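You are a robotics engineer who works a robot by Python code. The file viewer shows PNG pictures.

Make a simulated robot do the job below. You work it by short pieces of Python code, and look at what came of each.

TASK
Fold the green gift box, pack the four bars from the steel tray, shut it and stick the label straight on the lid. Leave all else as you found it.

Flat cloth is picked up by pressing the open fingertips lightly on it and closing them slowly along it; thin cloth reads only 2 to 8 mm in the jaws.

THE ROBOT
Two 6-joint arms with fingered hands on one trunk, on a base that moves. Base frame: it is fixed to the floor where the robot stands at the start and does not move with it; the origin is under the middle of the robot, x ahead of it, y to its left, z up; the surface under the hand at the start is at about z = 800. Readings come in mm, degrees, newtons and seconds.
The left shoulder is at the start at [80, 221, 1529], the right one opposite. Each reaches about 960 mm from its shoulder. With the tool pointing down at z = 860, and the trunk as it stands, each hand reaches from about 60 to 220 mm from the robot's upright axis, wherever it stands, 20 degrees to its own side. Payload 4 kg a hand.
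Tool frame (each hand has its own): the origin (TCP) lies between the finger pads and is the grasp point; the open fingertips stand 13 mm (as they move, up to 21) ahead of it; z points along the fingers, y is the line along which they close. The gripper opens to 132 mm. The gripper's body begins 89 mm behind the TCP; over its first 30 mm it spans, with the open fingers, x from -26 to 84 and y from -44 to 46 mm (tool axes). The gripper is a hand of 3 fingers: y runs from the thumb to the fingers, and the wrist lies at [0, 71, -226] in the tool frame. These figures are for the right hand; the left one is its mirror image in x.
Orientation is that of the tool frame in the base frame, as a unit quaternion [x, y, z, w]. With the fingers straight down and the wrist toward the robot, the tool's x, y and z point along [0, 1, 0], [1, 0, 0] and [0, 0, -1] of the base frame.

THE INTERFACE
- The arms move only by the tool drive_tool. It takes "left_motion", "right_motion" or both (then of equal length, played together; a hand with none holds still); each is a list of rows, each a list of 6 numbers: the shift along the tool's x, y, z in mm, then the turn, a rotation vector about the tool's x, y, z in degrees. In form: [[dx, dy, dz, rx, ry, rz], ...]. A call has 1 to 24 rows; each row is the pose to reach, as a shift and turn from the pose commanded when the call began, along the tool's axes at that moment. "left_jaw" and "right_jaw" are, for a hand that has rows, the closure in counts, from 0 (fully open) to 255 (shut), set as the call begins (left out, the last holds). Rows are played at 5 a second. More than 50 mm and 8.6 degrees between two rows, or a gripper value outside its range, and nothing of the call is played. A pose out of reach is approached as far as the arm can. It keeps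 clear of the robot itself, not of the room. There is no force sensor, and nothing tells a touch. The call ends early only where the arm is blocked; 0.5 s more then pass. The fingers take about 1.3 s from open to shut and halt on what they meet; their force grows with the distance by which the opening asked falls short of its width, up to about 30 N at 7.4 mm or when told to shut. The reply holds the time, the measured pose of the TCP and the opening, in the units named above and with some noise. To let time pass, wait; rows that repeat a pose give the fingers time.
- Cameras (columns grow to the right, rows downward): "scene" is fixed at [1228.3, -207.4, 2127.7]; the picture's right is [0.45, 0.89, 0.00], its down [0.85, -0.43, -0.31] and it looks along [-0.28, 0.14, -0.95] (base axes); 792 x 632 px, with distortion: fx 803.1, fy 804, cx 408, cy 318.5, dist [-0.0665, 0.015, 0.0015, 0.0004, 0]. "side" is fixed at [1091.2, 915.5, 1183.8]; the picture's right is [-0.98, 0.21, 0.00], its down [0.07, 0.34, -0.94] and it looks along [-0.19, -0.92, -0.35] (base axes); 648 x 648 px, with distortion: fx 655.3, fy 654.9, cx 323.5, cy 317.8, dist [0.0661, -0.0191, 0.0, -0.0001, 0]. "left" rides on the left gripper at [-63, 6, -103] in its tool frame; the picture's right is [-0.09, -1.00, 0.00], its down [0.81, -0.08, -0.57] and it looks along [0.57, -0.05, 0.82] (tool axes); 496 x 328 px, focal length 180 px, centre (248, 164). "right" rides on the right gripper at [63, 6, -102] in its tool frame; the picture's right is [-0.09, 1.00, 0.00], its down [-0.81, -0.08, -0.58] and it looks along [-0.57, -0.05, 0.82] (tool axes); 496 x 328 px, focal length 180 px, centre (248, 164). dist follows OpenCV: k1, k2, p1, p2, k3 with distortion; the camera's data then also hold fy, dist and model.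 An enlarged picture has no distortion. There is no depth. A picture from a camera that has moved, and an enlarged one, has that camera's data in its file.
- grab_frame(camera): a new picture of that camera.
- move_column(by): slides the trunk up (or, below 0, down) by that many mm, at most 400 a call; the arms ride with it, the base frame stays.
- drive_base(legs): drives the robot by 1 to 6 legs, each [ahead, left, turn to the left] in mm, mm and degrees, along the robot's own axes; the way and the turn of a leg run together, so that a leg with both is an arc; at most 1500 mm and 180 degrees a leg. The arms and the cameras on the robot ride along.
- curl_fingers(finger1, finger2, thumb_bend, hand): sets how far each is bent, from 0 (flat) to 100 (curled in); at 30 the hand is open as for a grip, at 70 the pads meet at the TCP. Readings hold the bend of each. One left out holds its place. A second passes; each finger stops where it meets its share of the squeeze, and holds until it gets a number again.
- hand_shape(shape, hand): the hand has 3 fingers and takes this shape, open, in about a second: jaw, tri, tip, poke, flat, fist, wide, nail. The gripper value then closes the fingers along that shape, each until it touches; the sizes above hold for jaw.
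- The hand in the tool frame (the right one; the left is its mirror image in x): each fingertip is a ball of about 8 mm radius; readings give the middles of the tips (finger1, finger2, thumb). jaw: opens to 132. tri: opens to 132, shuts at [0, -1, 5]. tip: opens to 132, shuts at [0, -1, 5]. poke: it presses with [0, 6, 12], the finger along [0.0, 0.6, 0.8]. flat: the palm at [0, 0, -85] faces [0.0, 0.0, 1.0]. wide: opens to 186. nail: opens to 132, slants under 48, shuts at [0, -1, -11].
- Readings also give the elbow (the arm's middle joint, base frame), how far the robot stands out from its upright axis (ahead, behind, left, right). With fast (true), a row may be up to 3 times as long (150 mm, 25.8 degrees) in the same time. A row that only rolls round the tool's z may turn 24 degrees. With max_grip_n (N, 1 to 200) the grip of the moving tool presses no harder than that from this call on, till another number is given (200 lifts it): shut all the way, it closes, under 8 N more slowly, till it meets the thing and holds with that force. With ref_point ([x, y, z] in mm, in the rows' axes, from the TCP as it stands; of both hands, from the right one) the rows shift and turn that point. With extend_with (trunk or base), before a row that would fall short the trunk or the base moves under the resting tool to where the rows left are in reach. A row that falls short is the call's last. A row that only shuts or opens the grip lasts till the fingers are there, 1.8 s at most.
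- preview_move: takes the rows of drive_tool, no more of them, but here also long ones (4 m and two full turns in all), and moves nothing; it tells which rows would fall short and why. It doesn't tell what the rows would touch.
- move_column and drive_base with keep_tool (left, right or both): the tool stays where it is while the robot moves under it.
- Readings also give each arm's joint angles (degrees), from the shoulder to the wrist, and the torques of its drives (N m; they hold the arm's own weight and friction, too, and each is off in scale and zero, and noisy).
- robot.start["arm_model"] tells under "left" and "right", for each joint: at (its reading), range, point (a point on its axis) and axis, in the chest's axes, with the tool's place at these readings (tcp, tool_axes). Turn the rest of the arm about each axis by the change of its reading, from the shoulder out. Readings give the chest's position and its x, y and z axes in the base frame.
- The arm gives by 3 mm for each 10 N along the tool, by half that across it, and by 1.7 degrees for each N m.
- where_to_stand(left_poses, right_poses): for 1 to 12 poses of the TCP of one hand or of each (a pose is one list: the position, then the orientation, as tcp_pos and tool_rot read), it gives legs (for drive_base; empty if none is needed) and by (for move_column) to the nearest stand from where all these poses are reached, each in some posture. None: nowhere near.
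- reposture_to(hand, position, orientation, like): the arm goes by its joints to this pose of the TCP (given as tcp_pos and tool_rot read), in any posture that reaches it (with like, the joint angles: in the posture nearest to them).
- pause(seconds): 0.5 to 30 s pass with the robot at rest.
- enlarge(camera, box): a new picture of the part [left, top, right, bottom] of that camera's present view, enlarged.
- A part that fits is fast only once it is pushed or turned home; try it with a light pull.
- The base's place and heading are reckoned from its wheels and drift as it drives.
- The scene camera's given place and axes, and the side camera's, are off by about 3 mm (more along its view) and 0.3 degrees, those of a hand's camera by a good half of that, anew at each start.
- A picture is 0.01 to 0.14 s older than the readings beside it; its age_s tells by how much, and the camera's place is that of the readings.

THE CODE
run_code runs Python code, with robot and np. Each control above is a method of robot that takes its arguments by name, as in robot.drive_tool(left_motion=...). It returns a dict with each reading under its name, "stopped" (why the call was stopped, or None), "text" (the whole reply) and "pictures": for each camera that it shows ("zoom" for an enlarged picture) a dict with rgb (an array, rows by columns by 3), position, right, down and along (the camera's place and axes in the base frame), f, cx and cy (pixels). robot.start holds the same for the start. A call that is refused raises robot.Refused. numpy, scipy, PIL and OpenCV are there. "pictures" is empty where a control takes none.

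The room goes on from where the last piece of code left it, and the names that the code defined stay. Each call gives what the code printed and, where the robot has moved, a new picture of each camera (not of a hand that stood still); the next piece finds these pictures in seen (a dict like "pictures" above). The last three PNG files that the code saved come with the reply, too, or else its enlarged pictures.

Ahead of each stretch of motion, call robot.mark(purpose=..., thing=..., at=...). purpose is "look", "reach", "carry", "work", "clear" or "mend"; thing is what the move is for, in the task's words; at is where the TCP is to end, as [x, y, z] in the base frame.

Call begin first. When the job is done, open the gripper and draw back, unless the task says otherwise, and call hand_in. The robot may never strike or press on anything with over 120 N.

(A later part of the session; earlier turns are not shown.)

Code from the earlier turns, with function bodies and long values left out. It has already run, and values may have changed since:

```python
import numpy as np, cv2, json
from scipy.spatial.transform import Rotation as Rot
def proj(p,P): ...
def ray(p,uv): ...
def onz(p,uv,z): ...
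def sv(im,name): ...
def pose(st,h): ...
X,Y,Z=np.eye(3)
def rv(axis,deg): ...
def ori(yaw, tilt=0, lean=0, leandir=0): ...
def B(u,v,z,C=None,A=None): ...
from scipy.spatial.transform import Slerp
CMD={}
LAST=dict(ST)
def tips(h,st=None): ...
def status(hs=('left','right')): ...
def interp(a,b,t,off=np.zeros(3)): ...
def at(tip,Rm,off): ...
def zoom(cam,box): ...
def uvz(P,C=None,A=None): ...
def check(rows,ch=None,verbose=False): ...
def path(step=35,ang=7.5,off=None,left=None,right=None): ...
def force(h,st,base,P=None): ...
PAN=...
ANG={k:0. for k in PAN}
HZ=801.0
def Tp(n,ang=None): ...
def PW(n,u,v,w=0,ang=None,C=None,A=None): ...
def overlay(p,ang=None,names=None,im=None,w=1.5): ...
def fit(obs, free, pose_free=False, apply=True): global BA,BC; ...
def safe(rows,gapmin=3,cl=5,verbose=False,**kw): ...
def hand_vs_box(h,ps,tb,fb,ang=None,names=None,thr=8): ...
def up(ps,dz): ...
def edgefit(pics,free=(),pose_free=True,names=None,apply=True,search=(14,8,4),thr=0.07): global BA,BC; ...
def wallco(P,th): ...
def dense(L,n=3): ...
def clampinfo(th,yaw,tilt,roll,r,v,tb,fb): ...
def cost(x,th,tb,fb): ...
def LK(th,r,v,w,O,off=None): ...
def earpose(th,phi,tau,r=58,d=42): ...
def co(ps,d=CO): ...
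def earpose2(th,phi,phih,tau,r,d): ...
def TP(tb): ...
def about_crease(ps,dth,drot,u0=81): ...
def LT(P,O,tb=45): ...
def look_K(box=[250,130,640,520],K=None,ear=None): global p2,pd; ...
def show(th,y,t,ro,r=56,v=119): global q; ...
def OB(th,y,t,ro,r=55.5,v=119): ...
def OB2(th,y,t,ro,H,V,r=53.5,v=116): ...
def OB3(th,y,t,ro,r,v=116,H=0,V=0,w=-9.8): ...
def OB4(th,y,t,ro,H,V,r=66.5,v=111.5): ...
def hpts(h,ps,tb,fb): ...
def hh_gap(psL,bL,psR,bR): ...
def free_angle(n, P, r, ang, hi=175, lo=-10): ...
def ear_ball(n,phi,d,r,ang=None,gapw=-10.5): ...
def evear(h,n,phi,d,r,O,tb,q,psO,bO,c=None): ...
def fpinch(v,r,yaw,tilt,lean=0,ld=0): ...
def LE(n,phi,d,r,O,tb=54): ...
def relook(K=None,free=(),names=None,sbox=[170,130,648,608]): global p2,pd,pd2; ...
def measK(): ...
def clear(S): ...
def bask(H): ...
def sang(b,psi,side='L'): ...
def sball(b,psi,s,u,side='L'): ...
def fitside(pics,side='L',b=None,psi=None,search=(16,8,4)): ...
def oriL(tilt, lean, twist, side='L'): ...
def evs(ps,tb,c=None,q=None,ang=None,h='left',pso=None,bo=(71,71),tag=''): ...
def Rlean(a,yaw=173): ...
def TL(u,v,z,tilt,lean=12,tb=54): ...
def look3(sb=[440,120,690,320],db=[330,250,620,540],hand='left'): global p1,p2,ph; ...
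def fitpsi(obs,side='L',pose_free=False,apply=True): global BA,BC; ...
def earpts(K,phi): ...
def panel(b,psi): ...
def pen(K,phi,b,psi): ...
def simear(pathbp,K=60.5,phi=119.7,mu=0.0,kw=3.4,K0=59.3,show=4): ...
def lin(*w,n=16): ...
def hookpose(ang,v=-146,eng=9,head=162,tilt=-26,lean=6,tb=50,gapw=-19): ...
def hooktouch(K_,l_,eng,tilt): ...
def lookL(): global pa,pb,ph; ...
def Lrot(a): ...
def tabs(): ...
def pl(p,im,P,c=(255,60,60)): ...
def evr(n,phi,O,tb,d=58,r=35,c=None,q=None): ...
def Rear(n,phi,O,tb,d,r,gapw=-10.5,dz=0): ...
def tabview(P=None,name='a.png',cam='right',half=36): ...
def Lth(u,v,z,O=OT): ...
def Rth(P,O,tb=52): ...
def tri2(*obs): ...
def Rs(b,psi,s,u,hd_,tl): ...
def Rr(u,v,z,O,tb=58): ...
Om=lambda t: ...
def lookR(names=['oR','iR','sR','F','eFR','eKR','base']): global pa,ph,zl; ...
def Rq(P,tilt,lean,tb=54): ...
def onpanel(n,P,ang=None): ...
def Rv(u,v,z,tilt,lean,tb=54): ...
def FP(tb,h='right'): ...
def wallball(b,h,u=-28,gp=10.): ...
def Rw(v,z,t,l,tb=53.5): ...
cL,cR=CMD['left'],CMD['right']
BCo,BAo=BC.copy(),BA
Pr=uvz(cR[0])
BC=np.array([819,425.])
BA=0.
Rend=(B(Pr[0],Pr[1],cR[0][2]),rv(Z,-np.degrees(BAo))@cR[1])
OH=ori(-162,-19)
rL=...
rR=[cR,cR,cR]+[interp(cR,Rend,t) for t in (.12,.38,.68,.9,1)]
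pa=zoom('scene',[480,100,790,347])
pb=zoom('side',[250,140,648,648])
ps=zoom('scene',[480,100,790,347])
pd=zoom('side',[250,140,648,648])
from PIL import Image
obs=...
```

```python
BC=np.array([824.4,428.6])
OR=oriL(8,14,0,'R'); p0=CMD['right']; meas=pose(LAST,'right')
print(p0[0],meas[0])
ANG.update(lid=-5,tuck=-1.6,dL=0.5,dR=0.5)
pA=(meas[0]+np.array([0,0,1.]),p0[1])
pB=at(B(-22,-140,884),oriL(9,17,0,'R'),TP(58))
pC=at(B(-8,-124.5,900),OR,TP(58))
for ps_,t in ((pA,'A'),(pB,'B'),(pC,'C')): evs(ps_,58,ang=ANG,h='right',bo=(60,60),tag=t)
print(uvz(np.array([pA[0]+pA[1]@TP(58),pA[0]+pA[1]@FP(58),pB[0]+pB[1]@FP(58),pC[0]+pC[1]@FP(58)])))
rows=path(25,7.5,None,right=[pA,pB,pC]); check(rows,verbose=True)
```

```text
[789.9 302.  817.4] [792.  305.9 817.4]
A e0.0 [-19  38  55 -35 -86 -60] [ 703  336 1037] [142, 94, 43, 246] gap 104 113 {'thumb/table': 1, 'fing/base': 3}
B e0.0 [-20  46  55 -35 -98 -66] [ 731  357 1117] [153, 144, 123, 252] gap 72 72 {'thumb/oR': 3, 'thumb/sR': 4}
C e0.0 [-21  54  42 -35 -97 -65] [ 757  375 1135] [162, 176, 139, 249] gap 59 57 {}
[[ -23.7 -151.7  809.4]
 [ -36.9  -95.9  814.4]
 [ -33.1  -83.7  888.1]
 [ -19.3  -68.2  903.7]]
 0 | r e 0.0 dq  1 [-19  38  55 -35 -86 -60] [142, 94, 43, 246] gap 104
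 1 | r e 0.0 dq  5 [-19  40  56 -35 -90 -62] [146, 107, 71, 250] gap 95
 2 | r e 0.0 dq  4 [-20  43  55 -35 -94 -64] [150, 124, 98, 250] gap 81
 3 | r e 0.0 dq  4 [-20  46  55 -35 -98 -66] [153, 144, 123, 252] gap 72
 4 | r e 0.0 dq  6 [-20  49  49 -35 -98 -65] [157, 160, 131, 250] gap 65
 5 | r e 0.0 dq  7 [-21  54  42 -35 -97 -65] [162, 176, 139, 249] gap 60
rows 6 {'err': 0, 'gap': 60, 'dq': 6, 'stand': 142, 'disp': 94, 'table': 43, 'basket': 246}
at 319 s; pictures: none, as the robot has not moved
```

```python
robot.mark(purpose='reach',thing='top of the right side wall of the gift box',at=pC[0].round().tolist())
rows=path(25,7.5,None,right=[pB,pC]); rows['right']=[CMD['right']]+rows['right']
r=safe(rows,right_jaw=178); status(); br=LAST['right_joint torques']
print(uvz(tips('right')))
ps=zoom('scene',[480,100,790,347]); pd=zoom('side',[400,200,600,400])
sv(overlay(ps,names=['sR','oR','base']),'a.png'); sv(overlay(pd,names=['sR']),'b.png')
z=tabview(B(0,-120,803),'c.png','left',60)
```

```text
rows 7 {'err': 0, 'gap': 60, 'dq': 6, 'stand': 140, 'disp': 91, 'table': 42, 'basket': 248}
l tcp [ 766.7  534.  1001.1] off [ 1.  -1.8 -1.6] [-0.2 -0.1 -0.1] w 32.9 q [  -9   29   99  -21  -73 -159] {'stand': 376, 'disp': 266, 'table': 136, 'basket': 99}
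   tips [[742.6, 540.0, 988.5], [748.8, 515.6, 988.9], [791.9, 541.5, 1004.8]] bend [60.0, 60.0, 60.0] tq [-0.71, 11.07, -4.15, 4.91, -0.17, 0.98, -0.32]
r tcp [810.5 334.1 906.5] off [-0.4  1.4 -1.2] [0.1 0.2 0.3] w 39.9 q [-21  53  43 -35 -98 -65] {'stand': 161, 'disp': 175, 'table': 138, 'basket': 247}
   tips [[801.0, 363.7, 902.9], [824.7, 362.0, 908.6], [810.1, 306.1, 899.2]] bend [58.0, 58.0, 58.0] tq [0.71, 32.62, 1.77, 4.52, -0.65, 0.01, 0.05]
chest [56.2, 356.4, 1331.3] t 322.6 gap 56
[[ -20.3  -65.9  902.9]
 [   3.5  -66.5  908.6]
 [  -8.5 -123.   899.2]]
at 323 s; pictures: scene, right, side, a.png, b.png, c.png
```

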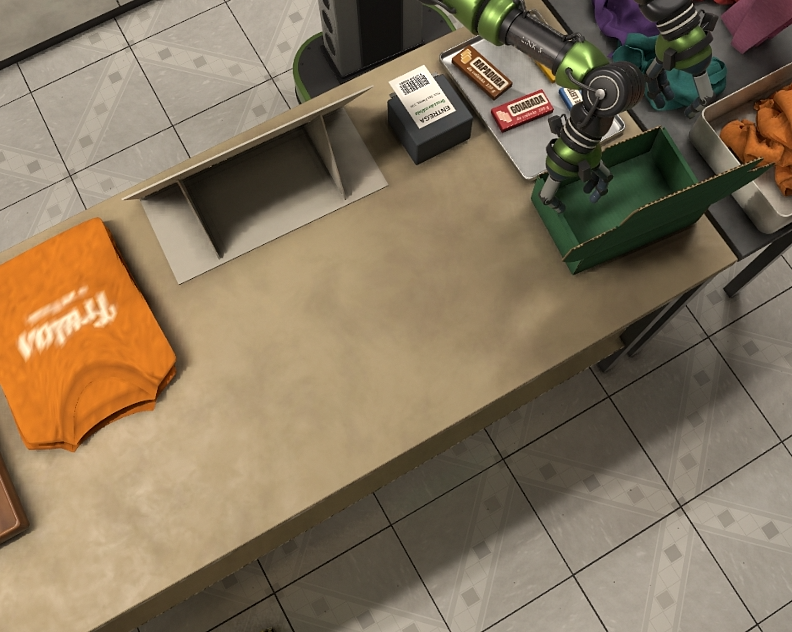

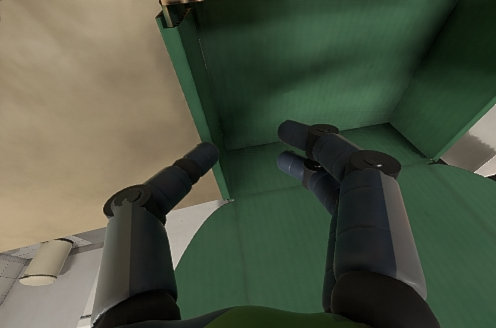

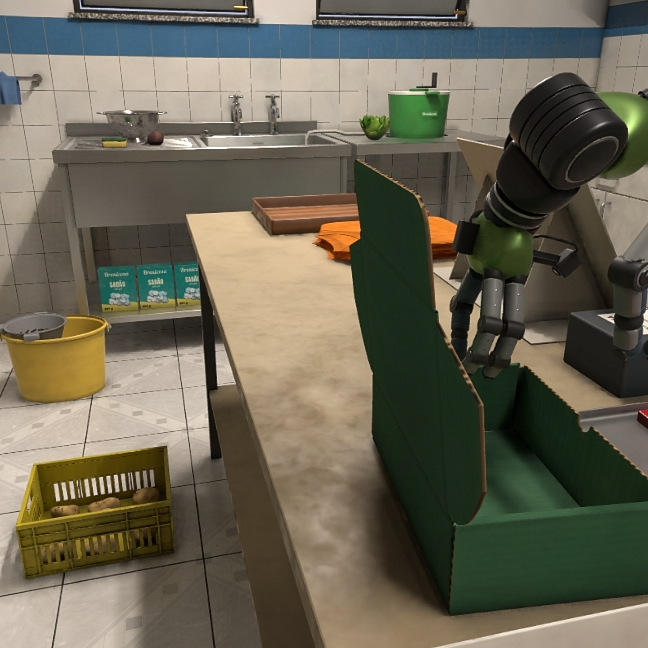

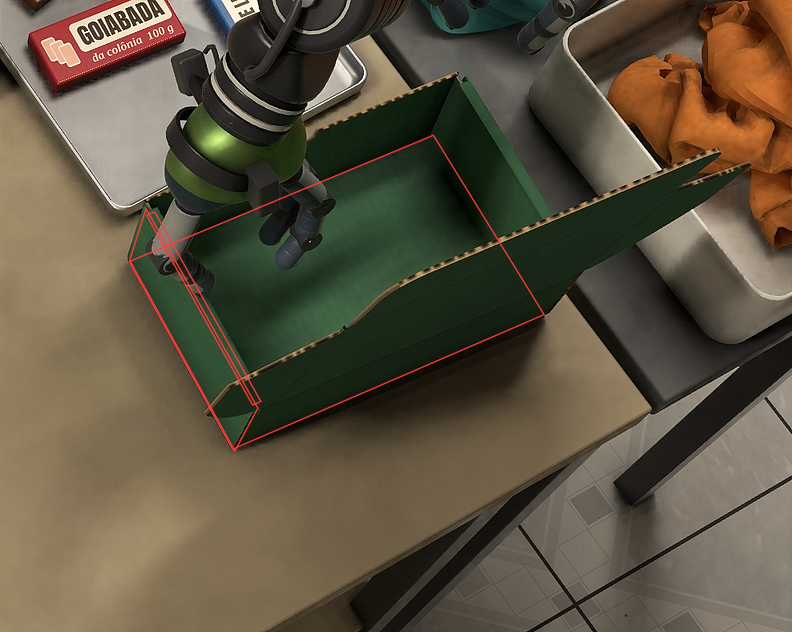

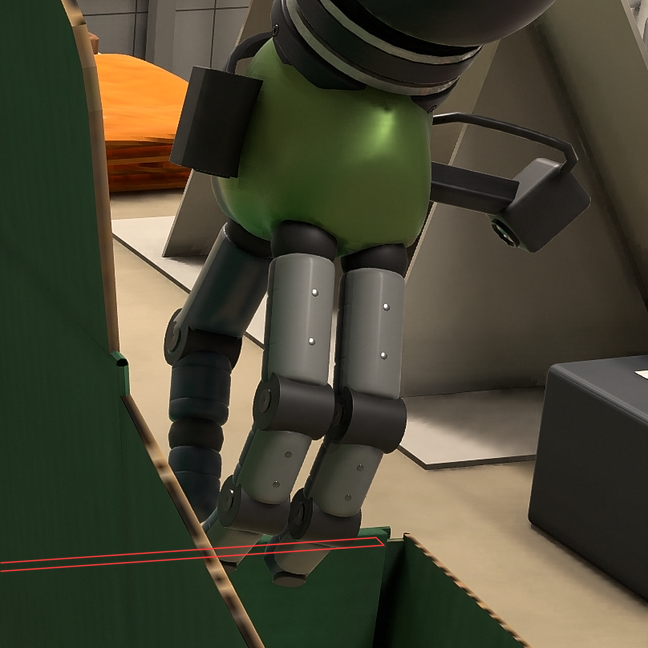

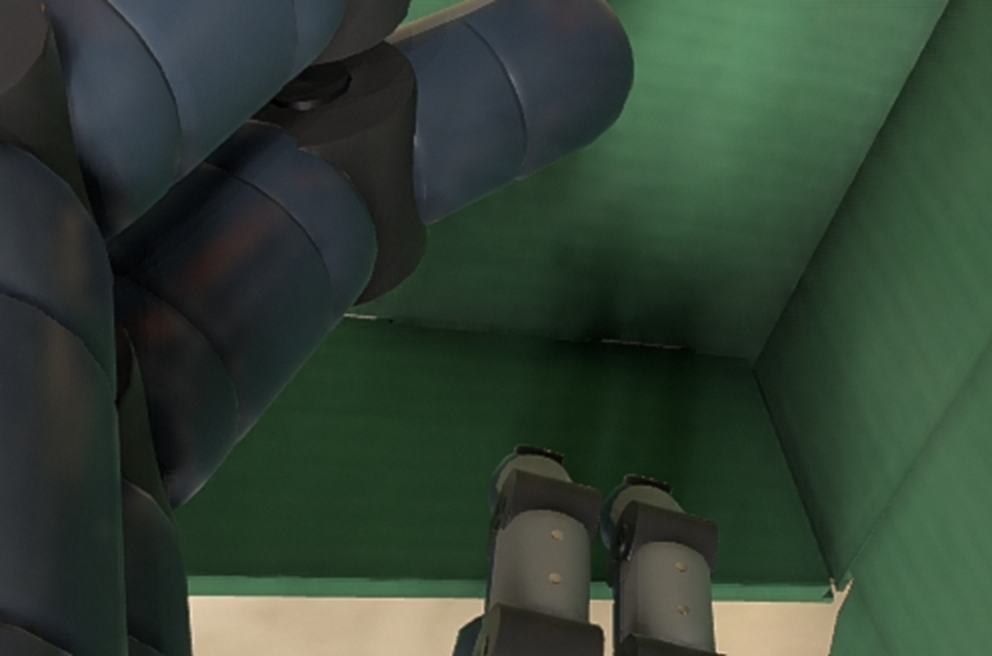

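```python
zr=zoom('right',[120,0,370,215]); im=overlay(zr,names=['sR'])
for P in [tips('right')[2]]:
    uv=proj(zr,P)[0]; cv2.circle(im,tuple(int(x) for x in uv),4,(0,255,255),1); uv=proj(zr,[P[0],P[1],882])[0]; cv2.circle(im,tuple(int(x) for x in uv),4,(255,255,0),1)
print(im.shape); sv(np.asarray(Image.fromarray(im).resize((im.shape[1]*2,im.shape[0]*2),Image.LANCZOS)),'a.png')
```

```text
(328, 496, 3)
at 323 s; pictures: a.png
```

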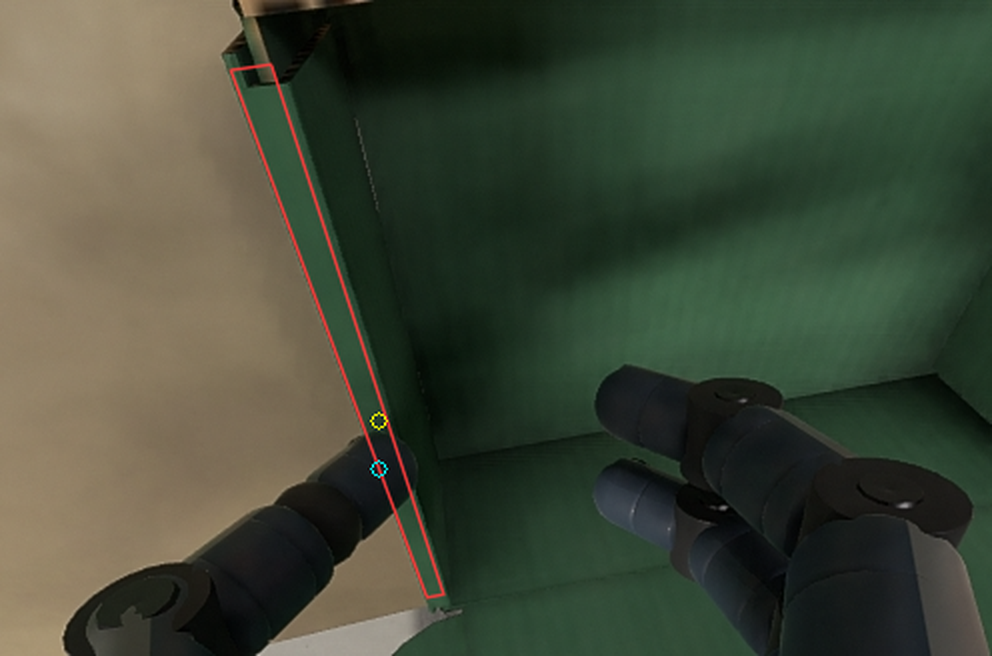

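```python
pP=up(pC,-36)
robot.mark(purpose='work',thing='right side wall of the gift box: press its top down so the tabs drop home',at=up(pC,-10)[0].round().tolist())
rows=path(8,7.5,None,right=[pP])
r=safe(rows,cl=-20); status(['right']); print(force('right',LAST,br)); print(uvz(tips('right'))); print(r['text'][-400:])
ps=zoom('scene',[480,100,790,347]); sv(overlay(ps,names=['sR','oR','base']),'a.png')
zr=zoom('right',[120,0,370,215]); sv(np.asarray(Image.fromarray(zr['rgb']).resize((992,656),Image.LANCZOS)),'b.png')
z=tabview(B(0,-120,803),'c.png','left',60)
```

```text
rows 5 {'err': 0, 'gap': 57, 'dq': 1, 'stand': 161, 'disp': 156, 'table': 103, 'basket': 239}
r tcp [811.5 330.2 897.8] off [ 0.6 -2.5 26.1] [-1.9 -0.8 -0.3] w 39.9 q [-21  56  36 -36 -94 -61] {'stand': 170, 'disp': 167, 'table': 126, 'basket': 245}
   tips [[802.4, 359.8, 893.0], [826.0, 358.0, 899.3], [810.2, 305.9, 894.3]] bend [58.0, 58.0, 58.0] tq [-4.25, -7.4, 1.68, -7.48, 5.81, 1.25, -0.3]
chest [46.1, 355.5, 1330.0] t 324.1 gap 
(array([  7.7,  10.5, -51.8]), array([-1. ,  8.5, -4.3, -0.2,  0.2, -0.2]))
[[ -18.8  -69.8  893. ]
 [   4.9  -70.4  899.3]
 [  -8.4 -123.3  894.3]]
ques: [-4.25, -7.4, 1.68, -7.48, 5.81, 1.25, -0.3]
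right_elbow: [436.9, 257.8, 1152.7]
right joints allow a turn about the tool's z of: [10.0, -100.0]
trunk travel left (down, up): [-586.0, 254.0]
robot x, y, heading: [49.9, 358.1, 0.1]
stands out: [786.0, 290.0, 303.0, 314.0]
chest position: [46.1, 355.5, 1330.0]
chest axes: [[1.0, 0.0036, 0.0027], [-0.0036, 1.0, 0.0001], [-0.0027, -0.0001, 1.0]]
at 324 s; pictures: scene, right, left, side, a.png, b.png, c.png
```

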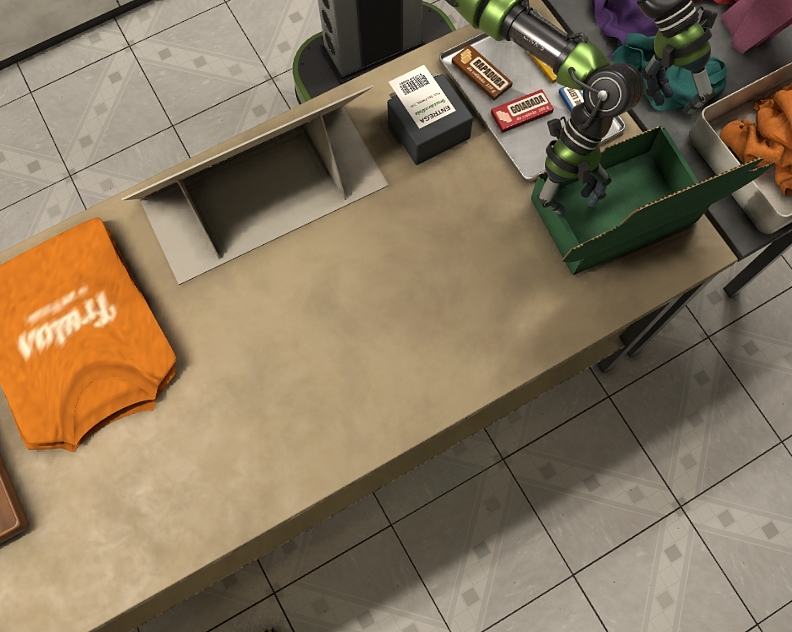

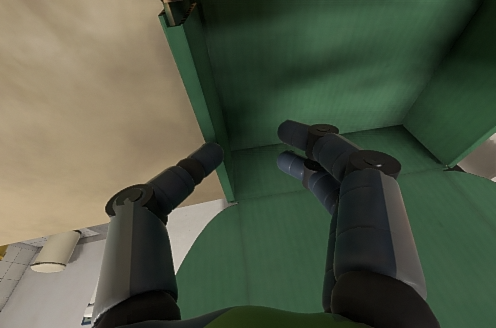

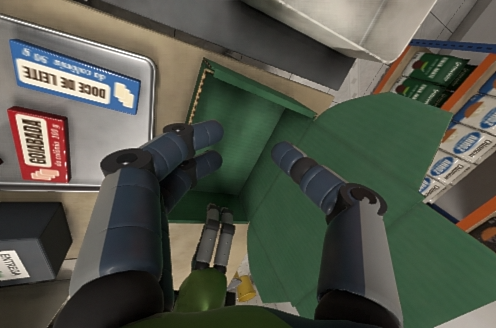

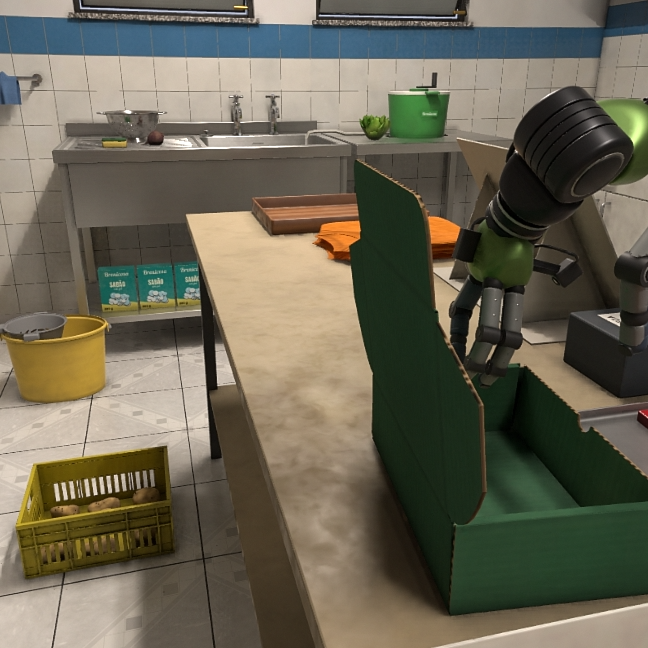

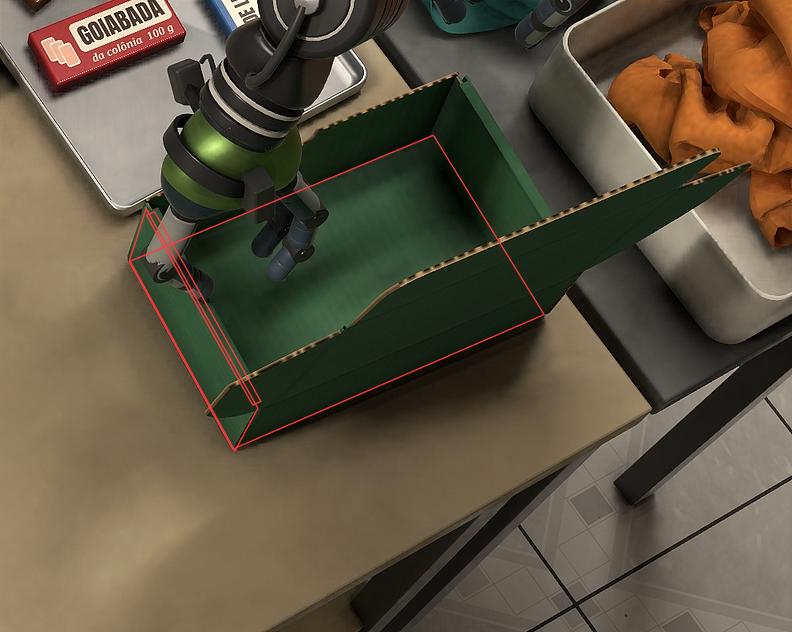

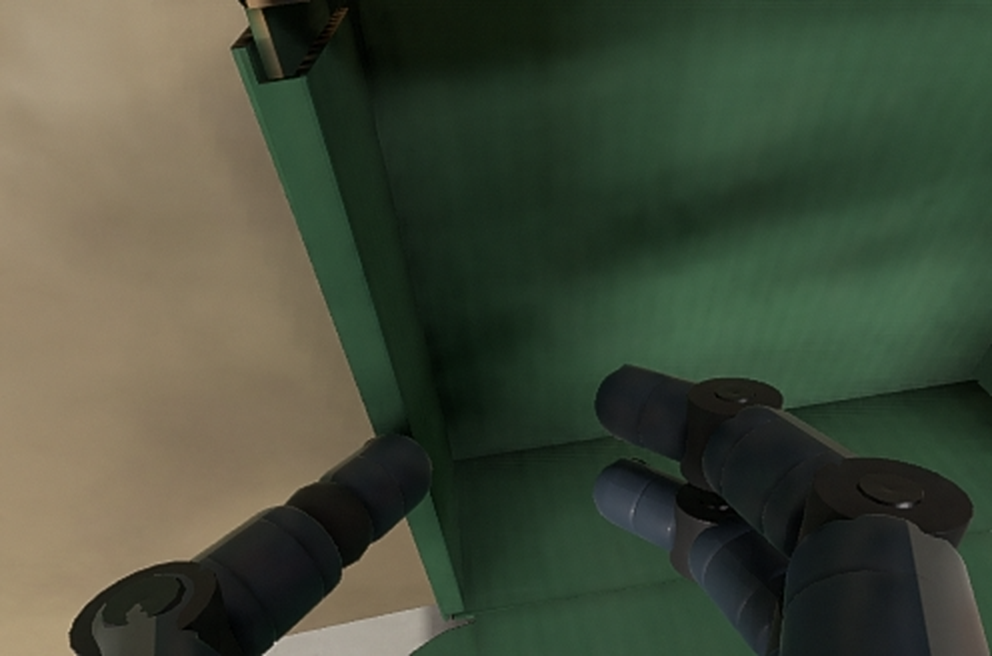

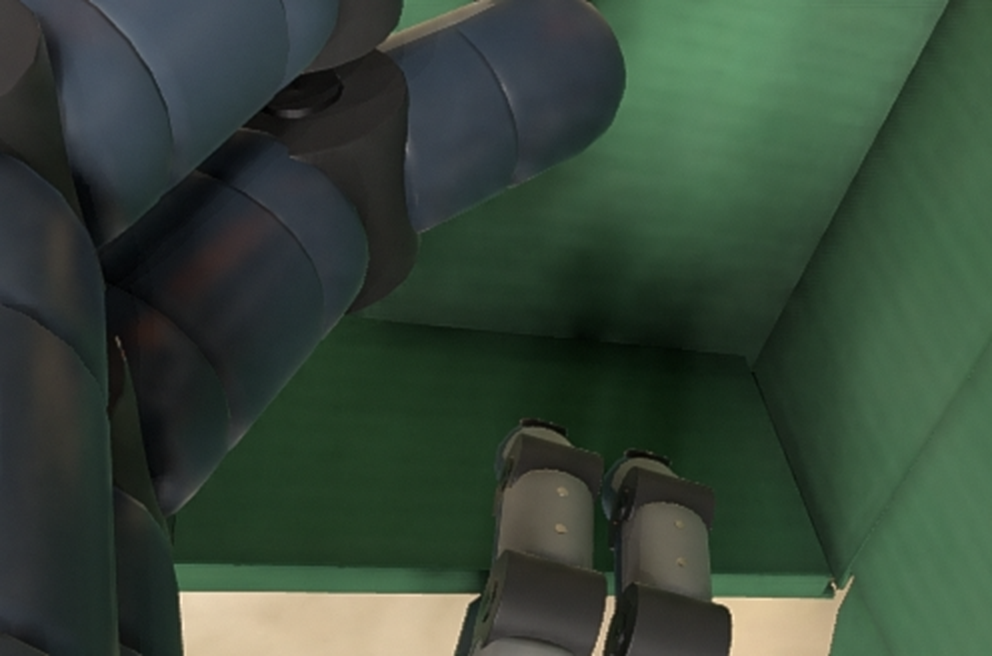

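```python
zl=zoom('left',[280,70,480,202]); im=overlay(zl,names=['dL','lid','sL'],w=1.5)
sv(np.asarray(Image.fromarray(zl['rgb']).resize((1488,984),Image.LANCZOS)),'a.png')
zl2=zoom('left',[290,85,370,138]); sv(np.asarray(Image.fromarray(zl2['rgb']).resize((1488,984),Image.LANCZOS)),'b.png')
sv(np.asarray(Image.fromarray(im).resize((1488,984),Image.LANCZOS)),'c.png')
```

```text
at 324 s; pictures: a.png, b.png, c.png
```

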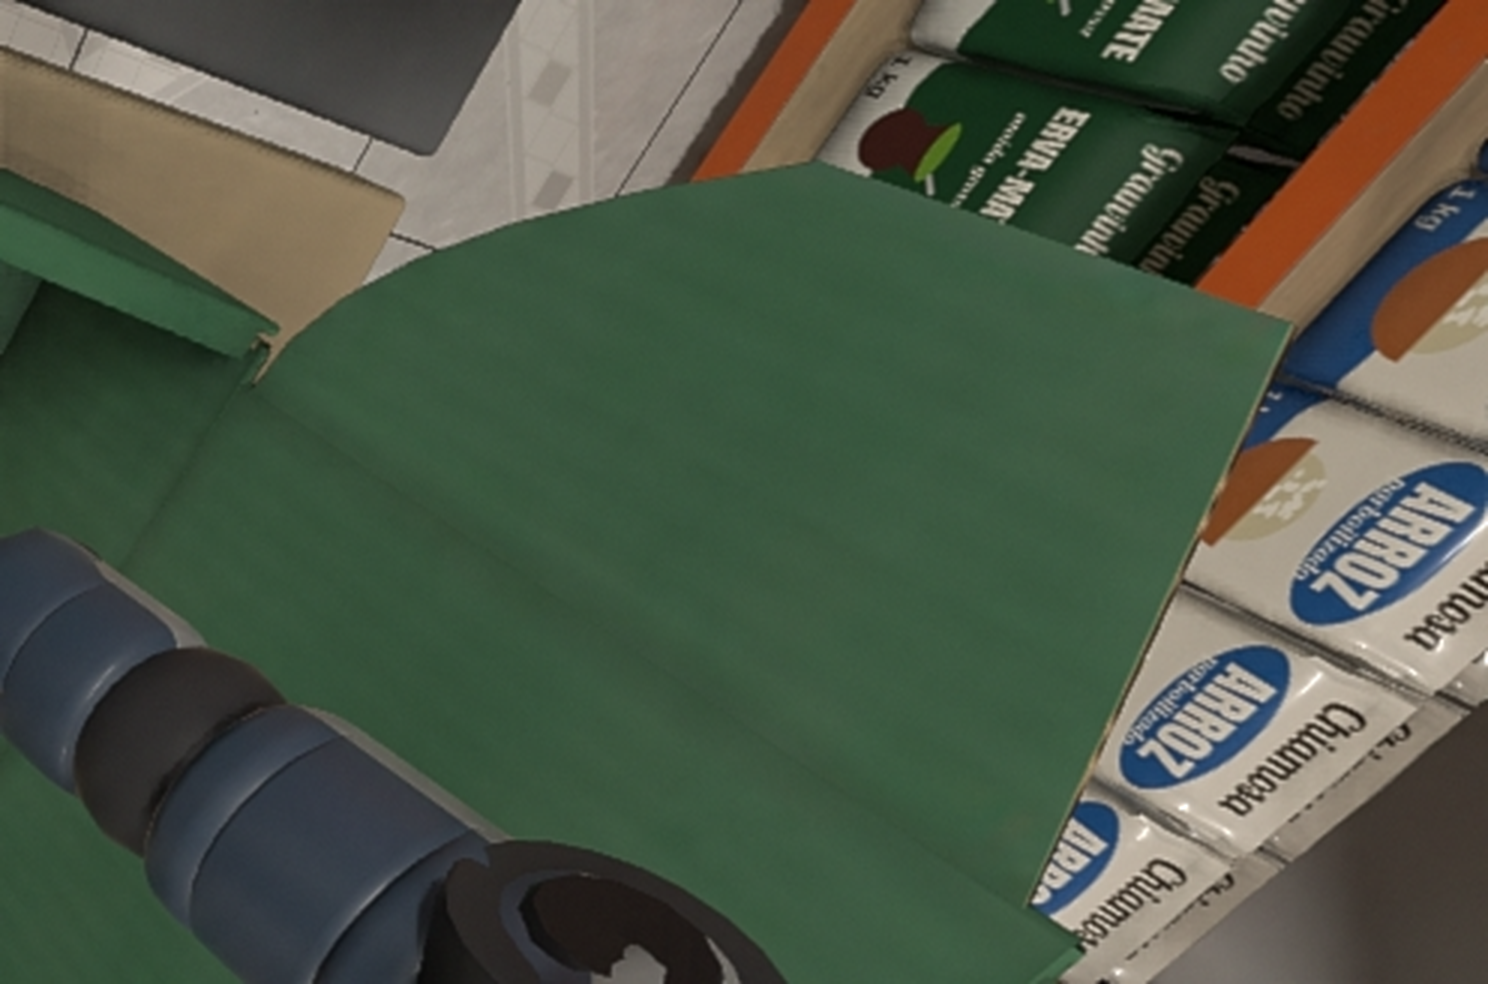

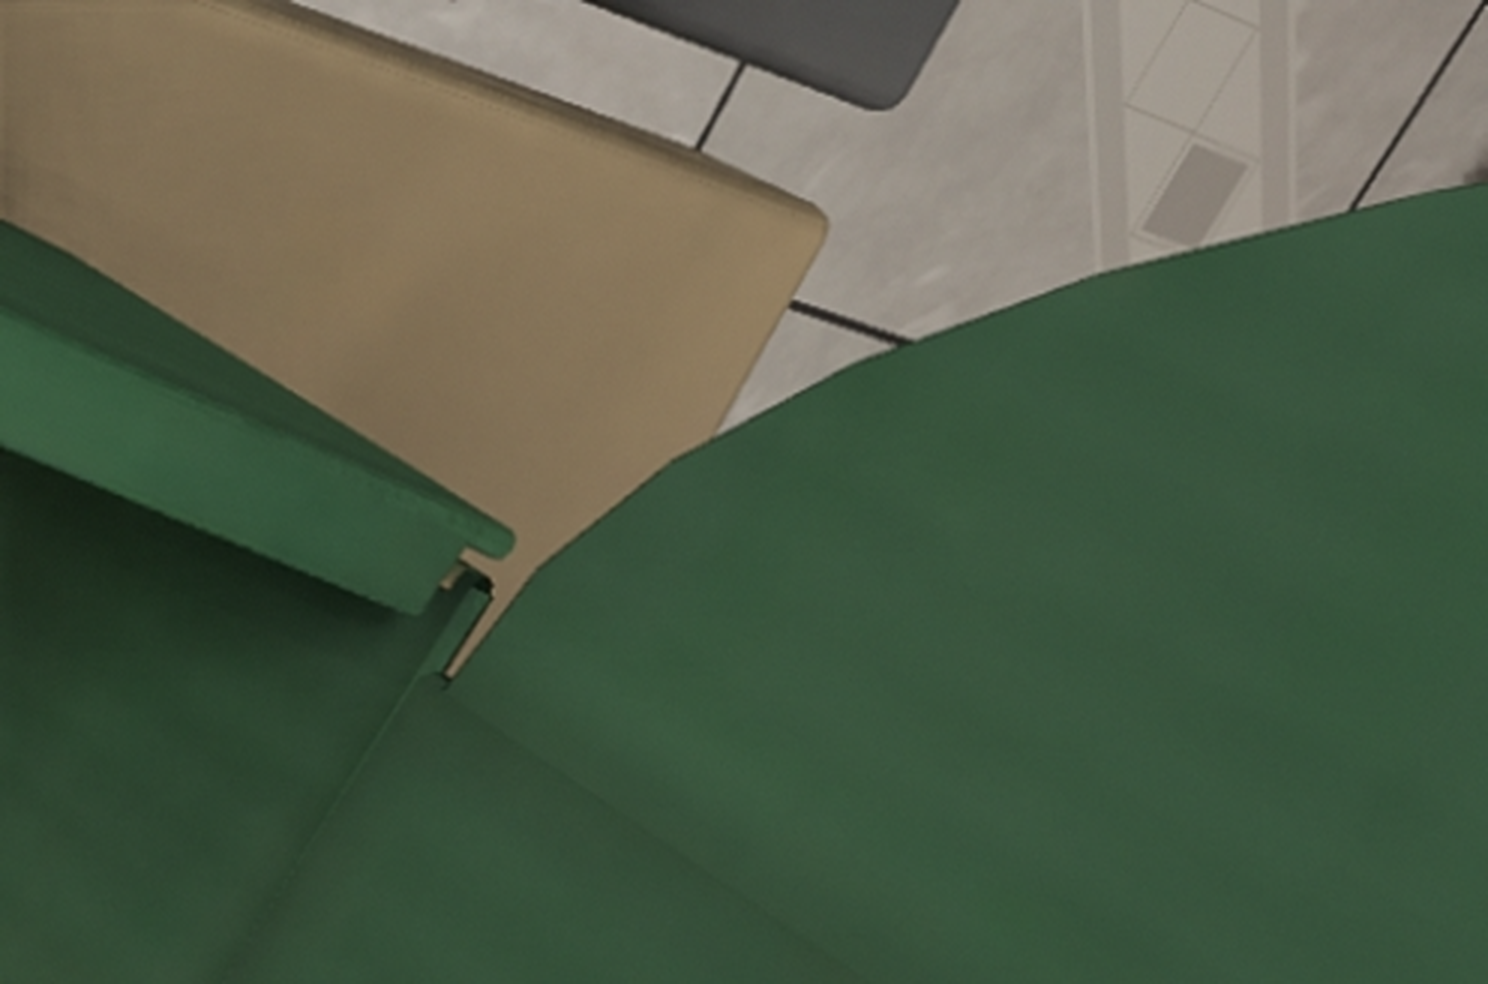

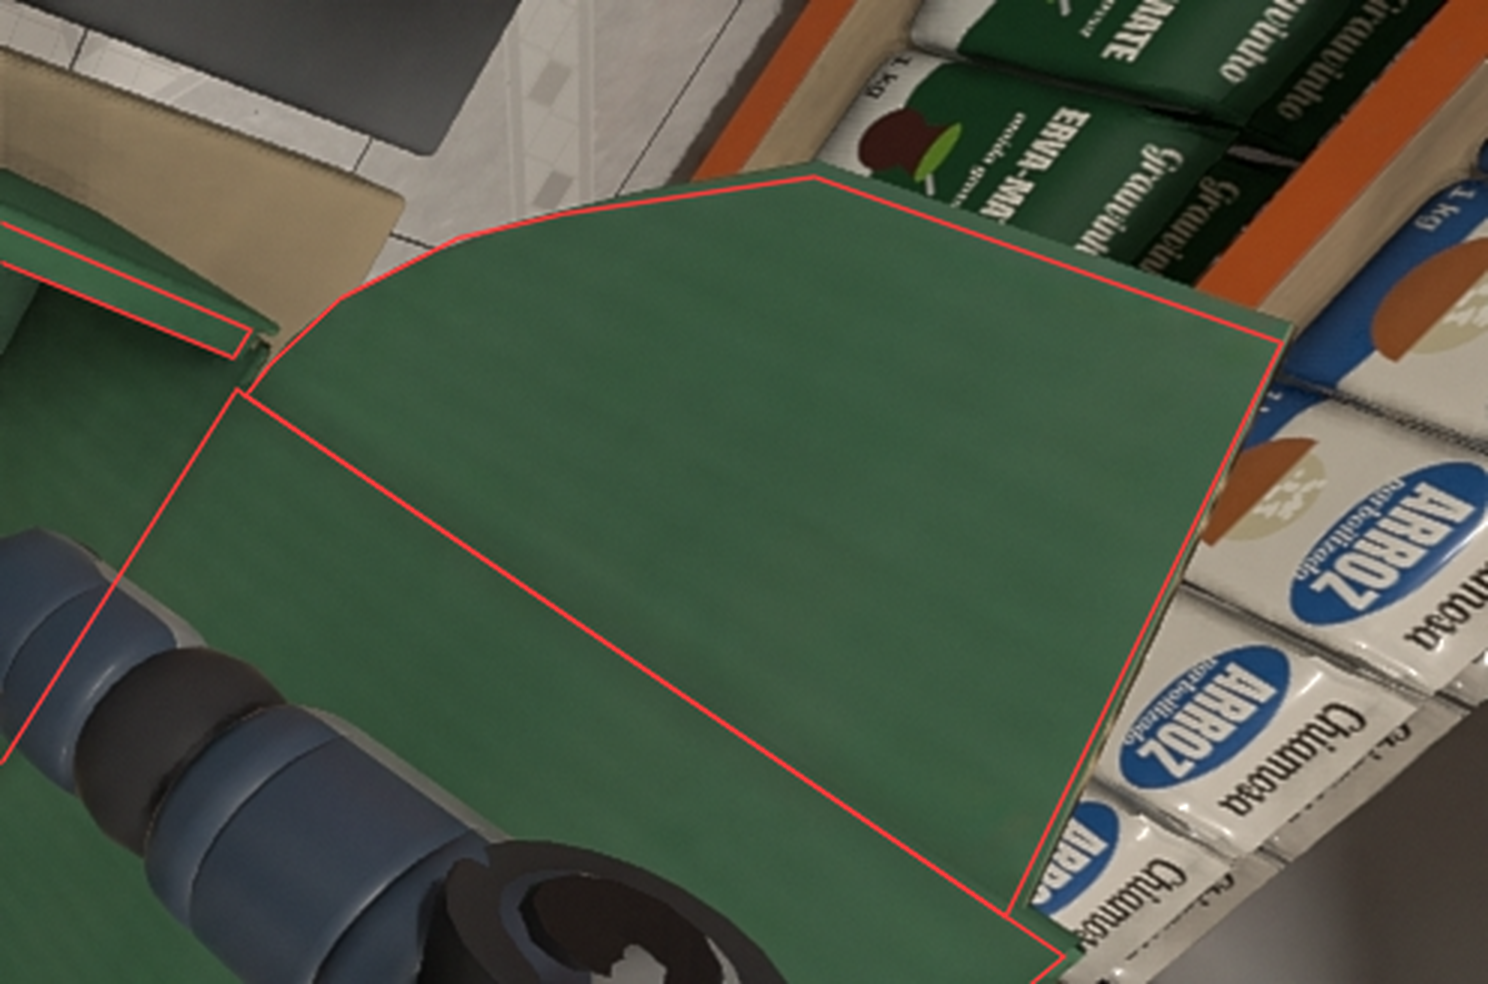

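```python
def onplane(p,uv,n,w=1.5,ang=None):
    o,d=ray(p,np.array(uv,float)); P0=PW(n,0,0,w,ang); N=PW(n,0,0,w+1,ang)-P0; t=((P0-o)@N)/(d@N); P=o+d*t
    Rm,tt=Tp(n,ang); q=uvz(P[None])[0].copy(); q[2]-=HZ; return (q-tt)@Rm
pts=[onplane(zl2,(np.array(uv)+.5)/3-.5,'lid') for uv in [(447,683),(535,572),(672,462),(850,368),(1095,275),(1420,195),(415,678),(470,590)]]+[onplane(zl,(np.array(uv)+.5)/3-.5,'lid') for uv in [(815,160),(1290,323),(1030,903),(1078,945)]]
print(np.round(np.array(pts),1))
for uv in [(415,615),(462,550),(515,540),(0,445),(0,312)]:
    print(uvz(onz(zl2,(np.array(uv)+.5)/3-.5,882)[None]))
```

```text
[[163.6 118.7   1.5]
 [165.1 129.4   1.5]
 [170.6 141.2   1.5]
 [179.6 152.5   1.5]
 [192.5 164.6   1.5]
 [209.4 176.3   1.5]
 [160.5 117.7   1.5]
 [160.4 125.6   1.5]
 [229.2 188.1   1.5]
 [288.  188.1   1.5]
 [313.7 119.5   1.5]
 [320.1 118.5   1.5]]
[[ 77.3 122.4 882. ]]
[[ 77.9 128.4 882. ]]
[[ 82.2 130.6 882. ]]
[[ 32.8 122.4 882. ]]
[[ 27.  130.8 882. ]]
at 324 s; pictures: none, as the robot has not moved
```

```python
par=[(163.2+66*(k/6)**2,117.5+70*k/6) for k in range(7)]
PAN['dL']=('lid',(0,117.5),(0,1),par+[(288.5,187.5),(313.5,117.5)]); PAN['dR']=('lid',(0,-117.5),(0,-1),[(u,-v) for u,v in PAN['dL'][3]])
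PAN['lid']=('K',(160,0),(1,0),[(160,-117.5),(320,-117.5),(320,117.5),(160,117.5)])
lidof=lambda phi: float(np.interp(phi,[0,10,22,35,50,70,90,110,125,137,145],[-5,3,10,8,2,-3,-5,-8,-14,-19,-22]))
def flap_pose(phi,h='left',lid=None,d=None,s=104,gapw=0,tb=60,O=None,k=None):
    sg=1 if h=='left' else -1; n='dL' if h=='left' else 'dR'
    an={**ANG,n:phi,'lid':lidof(phi) if lid is None else lid}
    k=phi if k is None else k
    d=float(np.interp(k,[0,137],[60,52])) if d is None else d
    if O is None:
        O0=ori(-162*sg+np.degrees(BA),-19); O1=oriL(22,26,-12*sg*TWS,'L' if sg>0 else 'R')
        O=Slerp([0,1],Rot.from_matrix([O0,O1]))(float(np.interp(k,[0,15,125,150],[0,0,1,1]))).as_matrix()
    return at(PW(n,160+s,sg*(117.5+d),-9.7-gapw,an),O,TP(tb)),an
TWS=-1
pR=pose(LAST,'right'); q=None
for phi in [0,10,22,35,50,70,90,110,125,137]:
    ps_,an=flap_pose(phi); q=evs(ps_,60,q=q,ang=an,bo=(58,58),tag=f'{phi} hd{np.degrees(np.arctan2(ps_[1][1,1],ps_[1][0,1])):.0f} {(ps_[0]+ps_[1]@TP(60)).round()}')
    print('      R vs box',{k:v for k,v in hand_vs_box('right',pR,58,58,an,names=['lid','tuck','dR'],thr=25).items()})
```

```text
0 hd-165 [939. 601. 982.] e0.0 [  -2   51   53  -20  -48 -158] [ 778  557 1168] [443, 334, 190, 122] gap 62 83 {'thumb/dL': 0}
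      R vs box {}
10 hd-165 [914. 602. 984.] e0.0 [  -2   46   63  -18  -53 -160] [ 753  558 1170] [444, 318, 192, 123] gap 61 84 {'thumb/dL': 0}
      R vs box {}
22 hd-160 [889. 601. 981.] e0.0 [  -2   42   70  -19  -57 -156] [ 732  557 1170] [444, 307, 190, 124] gap 61 84 {'thumb/dL': 0}
      R vs box {}
35 hd-152 [880. 597. 981.] e0.0 [  -2   41   72  -21  -61 -147] [ 729  554 1175] [442, 305, 192, 131] gap 60 83 {'thumb/dL': 0}
      R vs box {}
50 hd-143 [878. 588. 984.] e0.0 [  -3   43   71  -23  -66 -136] [ 734  547 1184] [438, 306, 199, 144] gap 57 79 {'thumb/dL': 0}
      R vs box {}
70 hd-132 [875. 572. 988.] e0.0 [  -4   44   70  -25  -72 -123] [ 739  538 1195] [432, 307, 207, 164] gap 53 73 {'thumb/dL': 0}
      R vs box {}
90 hd-121 [872. 554. 990.] e0.0 [  -5   46   68  -25  -78 -110] [ 744  527 1203] [426, 307, 214, 169] gap 49 67 {'thumb/dL': 0}
      R vs box {}
110 hd-111 [878. 534. 992.] e0.0 [ -6  48  64 -24 -82 -97] [ 756  518 1209] [420, 312, 227, 179] gap 46 62 {'thumb/dL': 0}
      R vs box {}
125 hd-104 [894. 521. 993.] e0.0 [ -6  52  57 -22 -83 -86] [ 775  513 1212] [419, 324, 234, 189] gap 47 61 {'thumb/dL': 0}
      R vs box {}
137 hd-104 [910. 511. 992.] e0.0 [ -7  56  50 -22 -79 -84] [ 790  503 1211] [415, 334, 233, 193] gap 43 55 {'thumb/dL': 0}
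      R vs box {}
at 324 s; pictures: none, as the robot has not moved
```

```python
LO=np.array([2.5,-.5,-1.5])
def rows_vs_box(rows,h,tb,an,thr=8,names=None):
    w={}
    for ps_ in rows[h]:
        for k,v in hand_vs_box(h,ps_,tb,tb,an,thr=thr,names=names).items(): w[k]=min(w.get(k,99),v)
    return w
print(pose(LAST,'left')[0]-CMD['left'][0])
W1=flap_pose(0,s=150,d=72,gapw=-45)[0]; W2=flap_pose(0,s=146,d=72,gapw=4)[0]; W3=flap_pose(0,s=128,d=66,gapw=7)[0]; W4=flap_pose(0,gapw=4)[0]
rows=path([38,26,22,16],7.5,{'left':TP(60)},left=[W1,W2,W3,W4]); print(rows_vs_box(rows,'left',60,ANG))
robot.mark(purpose='reach',thing='left dust flap of the gift box',at=W4[0].round().tolist())
r=safe(rows,cl=-20); status(['left']); bl=LAST['left_joint torques']
print(onpanel('dL',tips('left')))
ps=zoom('scene',[560,40,790,223]); pd=zoom('side',[300,150,600,450])
sv(overlay(ps,names=['dL','lid','base']),'a.png'); sv(overlay(pd,names=['dL']),'b.png')
```

```text
[-2.3 -1.5  0.4]
{'thumb/dL': 4}
rows 9 {'err': 0, 'gap': 64, 'dq': 10, 'stand': 400, 'disp': 276, 'table': 156, 'basket': 116}
l tcp [913.  594.8 980. ] off [-5.3  0.8  3.2] [-0.1 -0.5  0.1] w 33.0 q [  -2   49   56  -20  -49 -158] {'stand': 443, 'disp': 330, 'table': 191, 'basket': 124}
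   tips [[889.4, 601.4, 966.8], [895.2, 577.0, 966.8], [938.2, 601.8, 984.7]] bend [60.0, 60.0, 60.0] tq [-0.46, 15.34, -4.28, 5.12, -0.2, 1.05, -0.21]
chest [47.5, 356.5, 1329.9] t 326.8 gap 
[[242.9 -37.3  36.9]
 [243.8 -61.4  30.2]
 [266.6 -34.9  -9.3]]
at 327 s; pictures: scene, left, side, a.png, b.png
```

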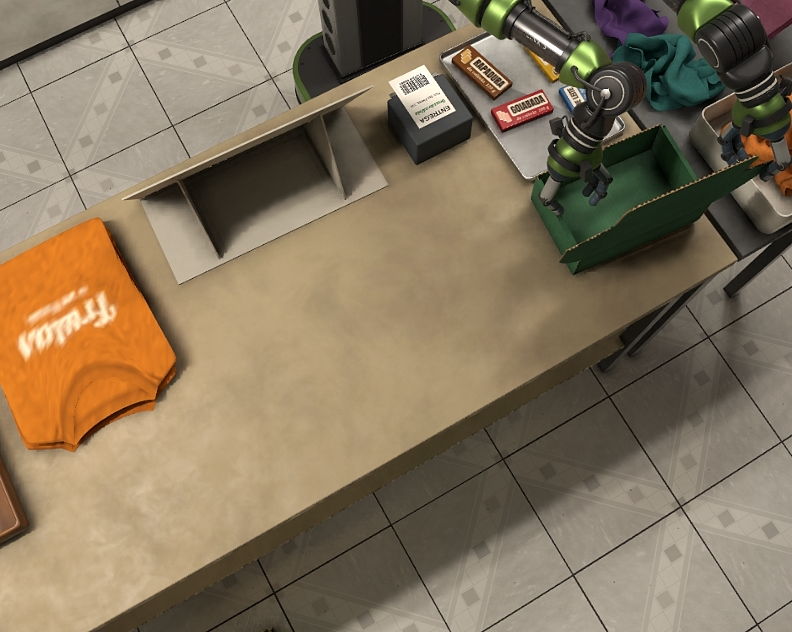

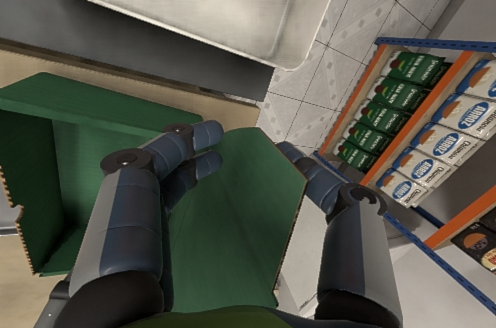

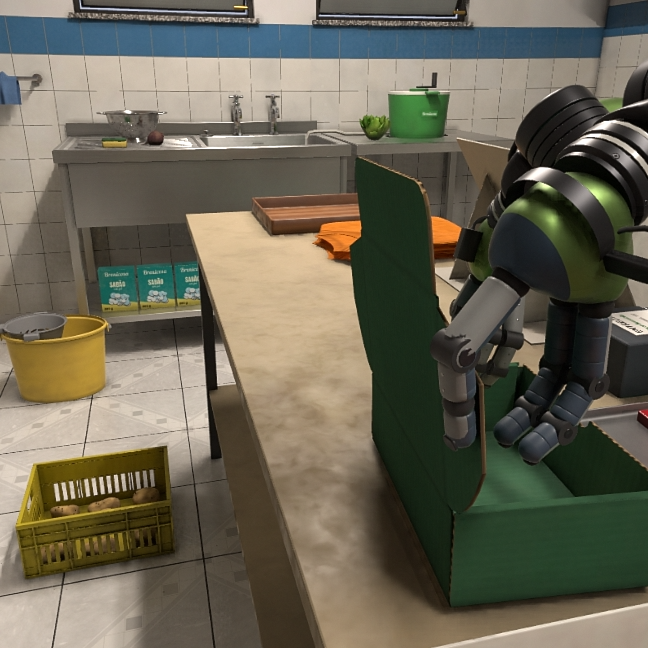

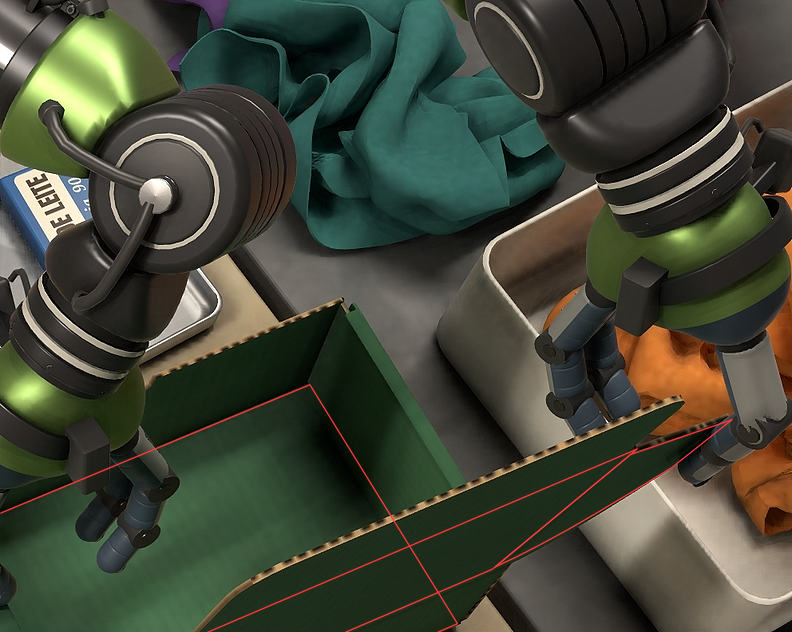

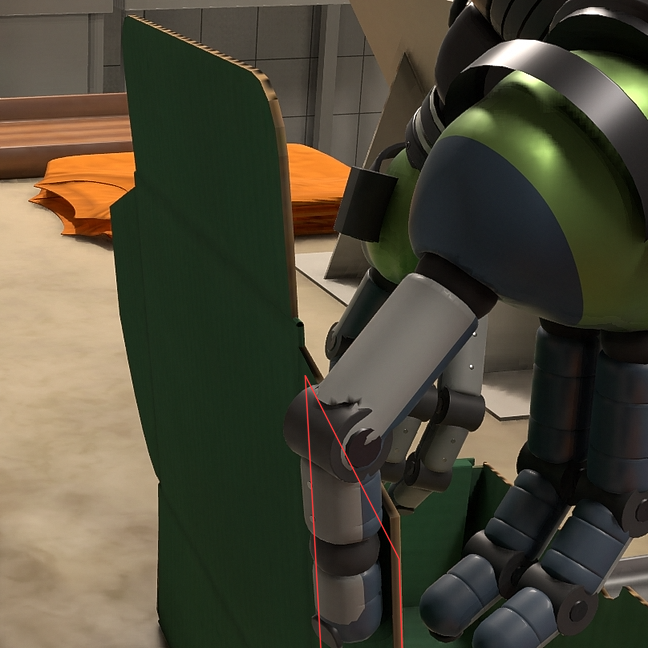

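```python
status(['right']); print(uvz(tips('right')), force('right',LAST,br)); print(LAST['chest axes'])
pd=zoom('side',[340,330,648,648]); sv(overlay(pd,names=['oL','K','base']),'a.png')
zr=zoom('right',[120,0,370,215]); sv(np.asarray(Image.fromarray(zr['rgb']).resize((992,656),Image.LANCZOS)),'b.png')
```

```text
r tcp [811.1 335.4 898.4] off [ 0.2  2.7 26.7] [-2.4 -0.8 -0.5] w 40.6 q [-22  56  35 -37 -94 -61] {'stand': 172, 'disp': 170, 'table': 128, 'basket': 242}
   tips [[802.1, 365.0, 893.3], [825.7, 363.2, 899.6], [810.8, 306.2, 891.2]] bend [58.0, 58.0, 58.0] tq [2.6, -12.23, 1.8, -8.9, 4.3, 0.89, -0.21]
chest [47.5, 356.5, 1329.9] t 326.8 gap 
[[ -19.3  -64.6  893.3]
 [   4.4  -65.3  899.6]
 [  -7.8 -122.9  891.2]] (array([  9.7,   1.1, -56.5]), array([-1.1,  9.4, -4.9, -0.2,  0.2, -0.2]))
[[1.0, 0.0038, 0.003], [-0.0038, 1.0, -0.0013], [-0.003, 0.0013, 1.0]]
at 327 s; pictures: a.png, b.png
```

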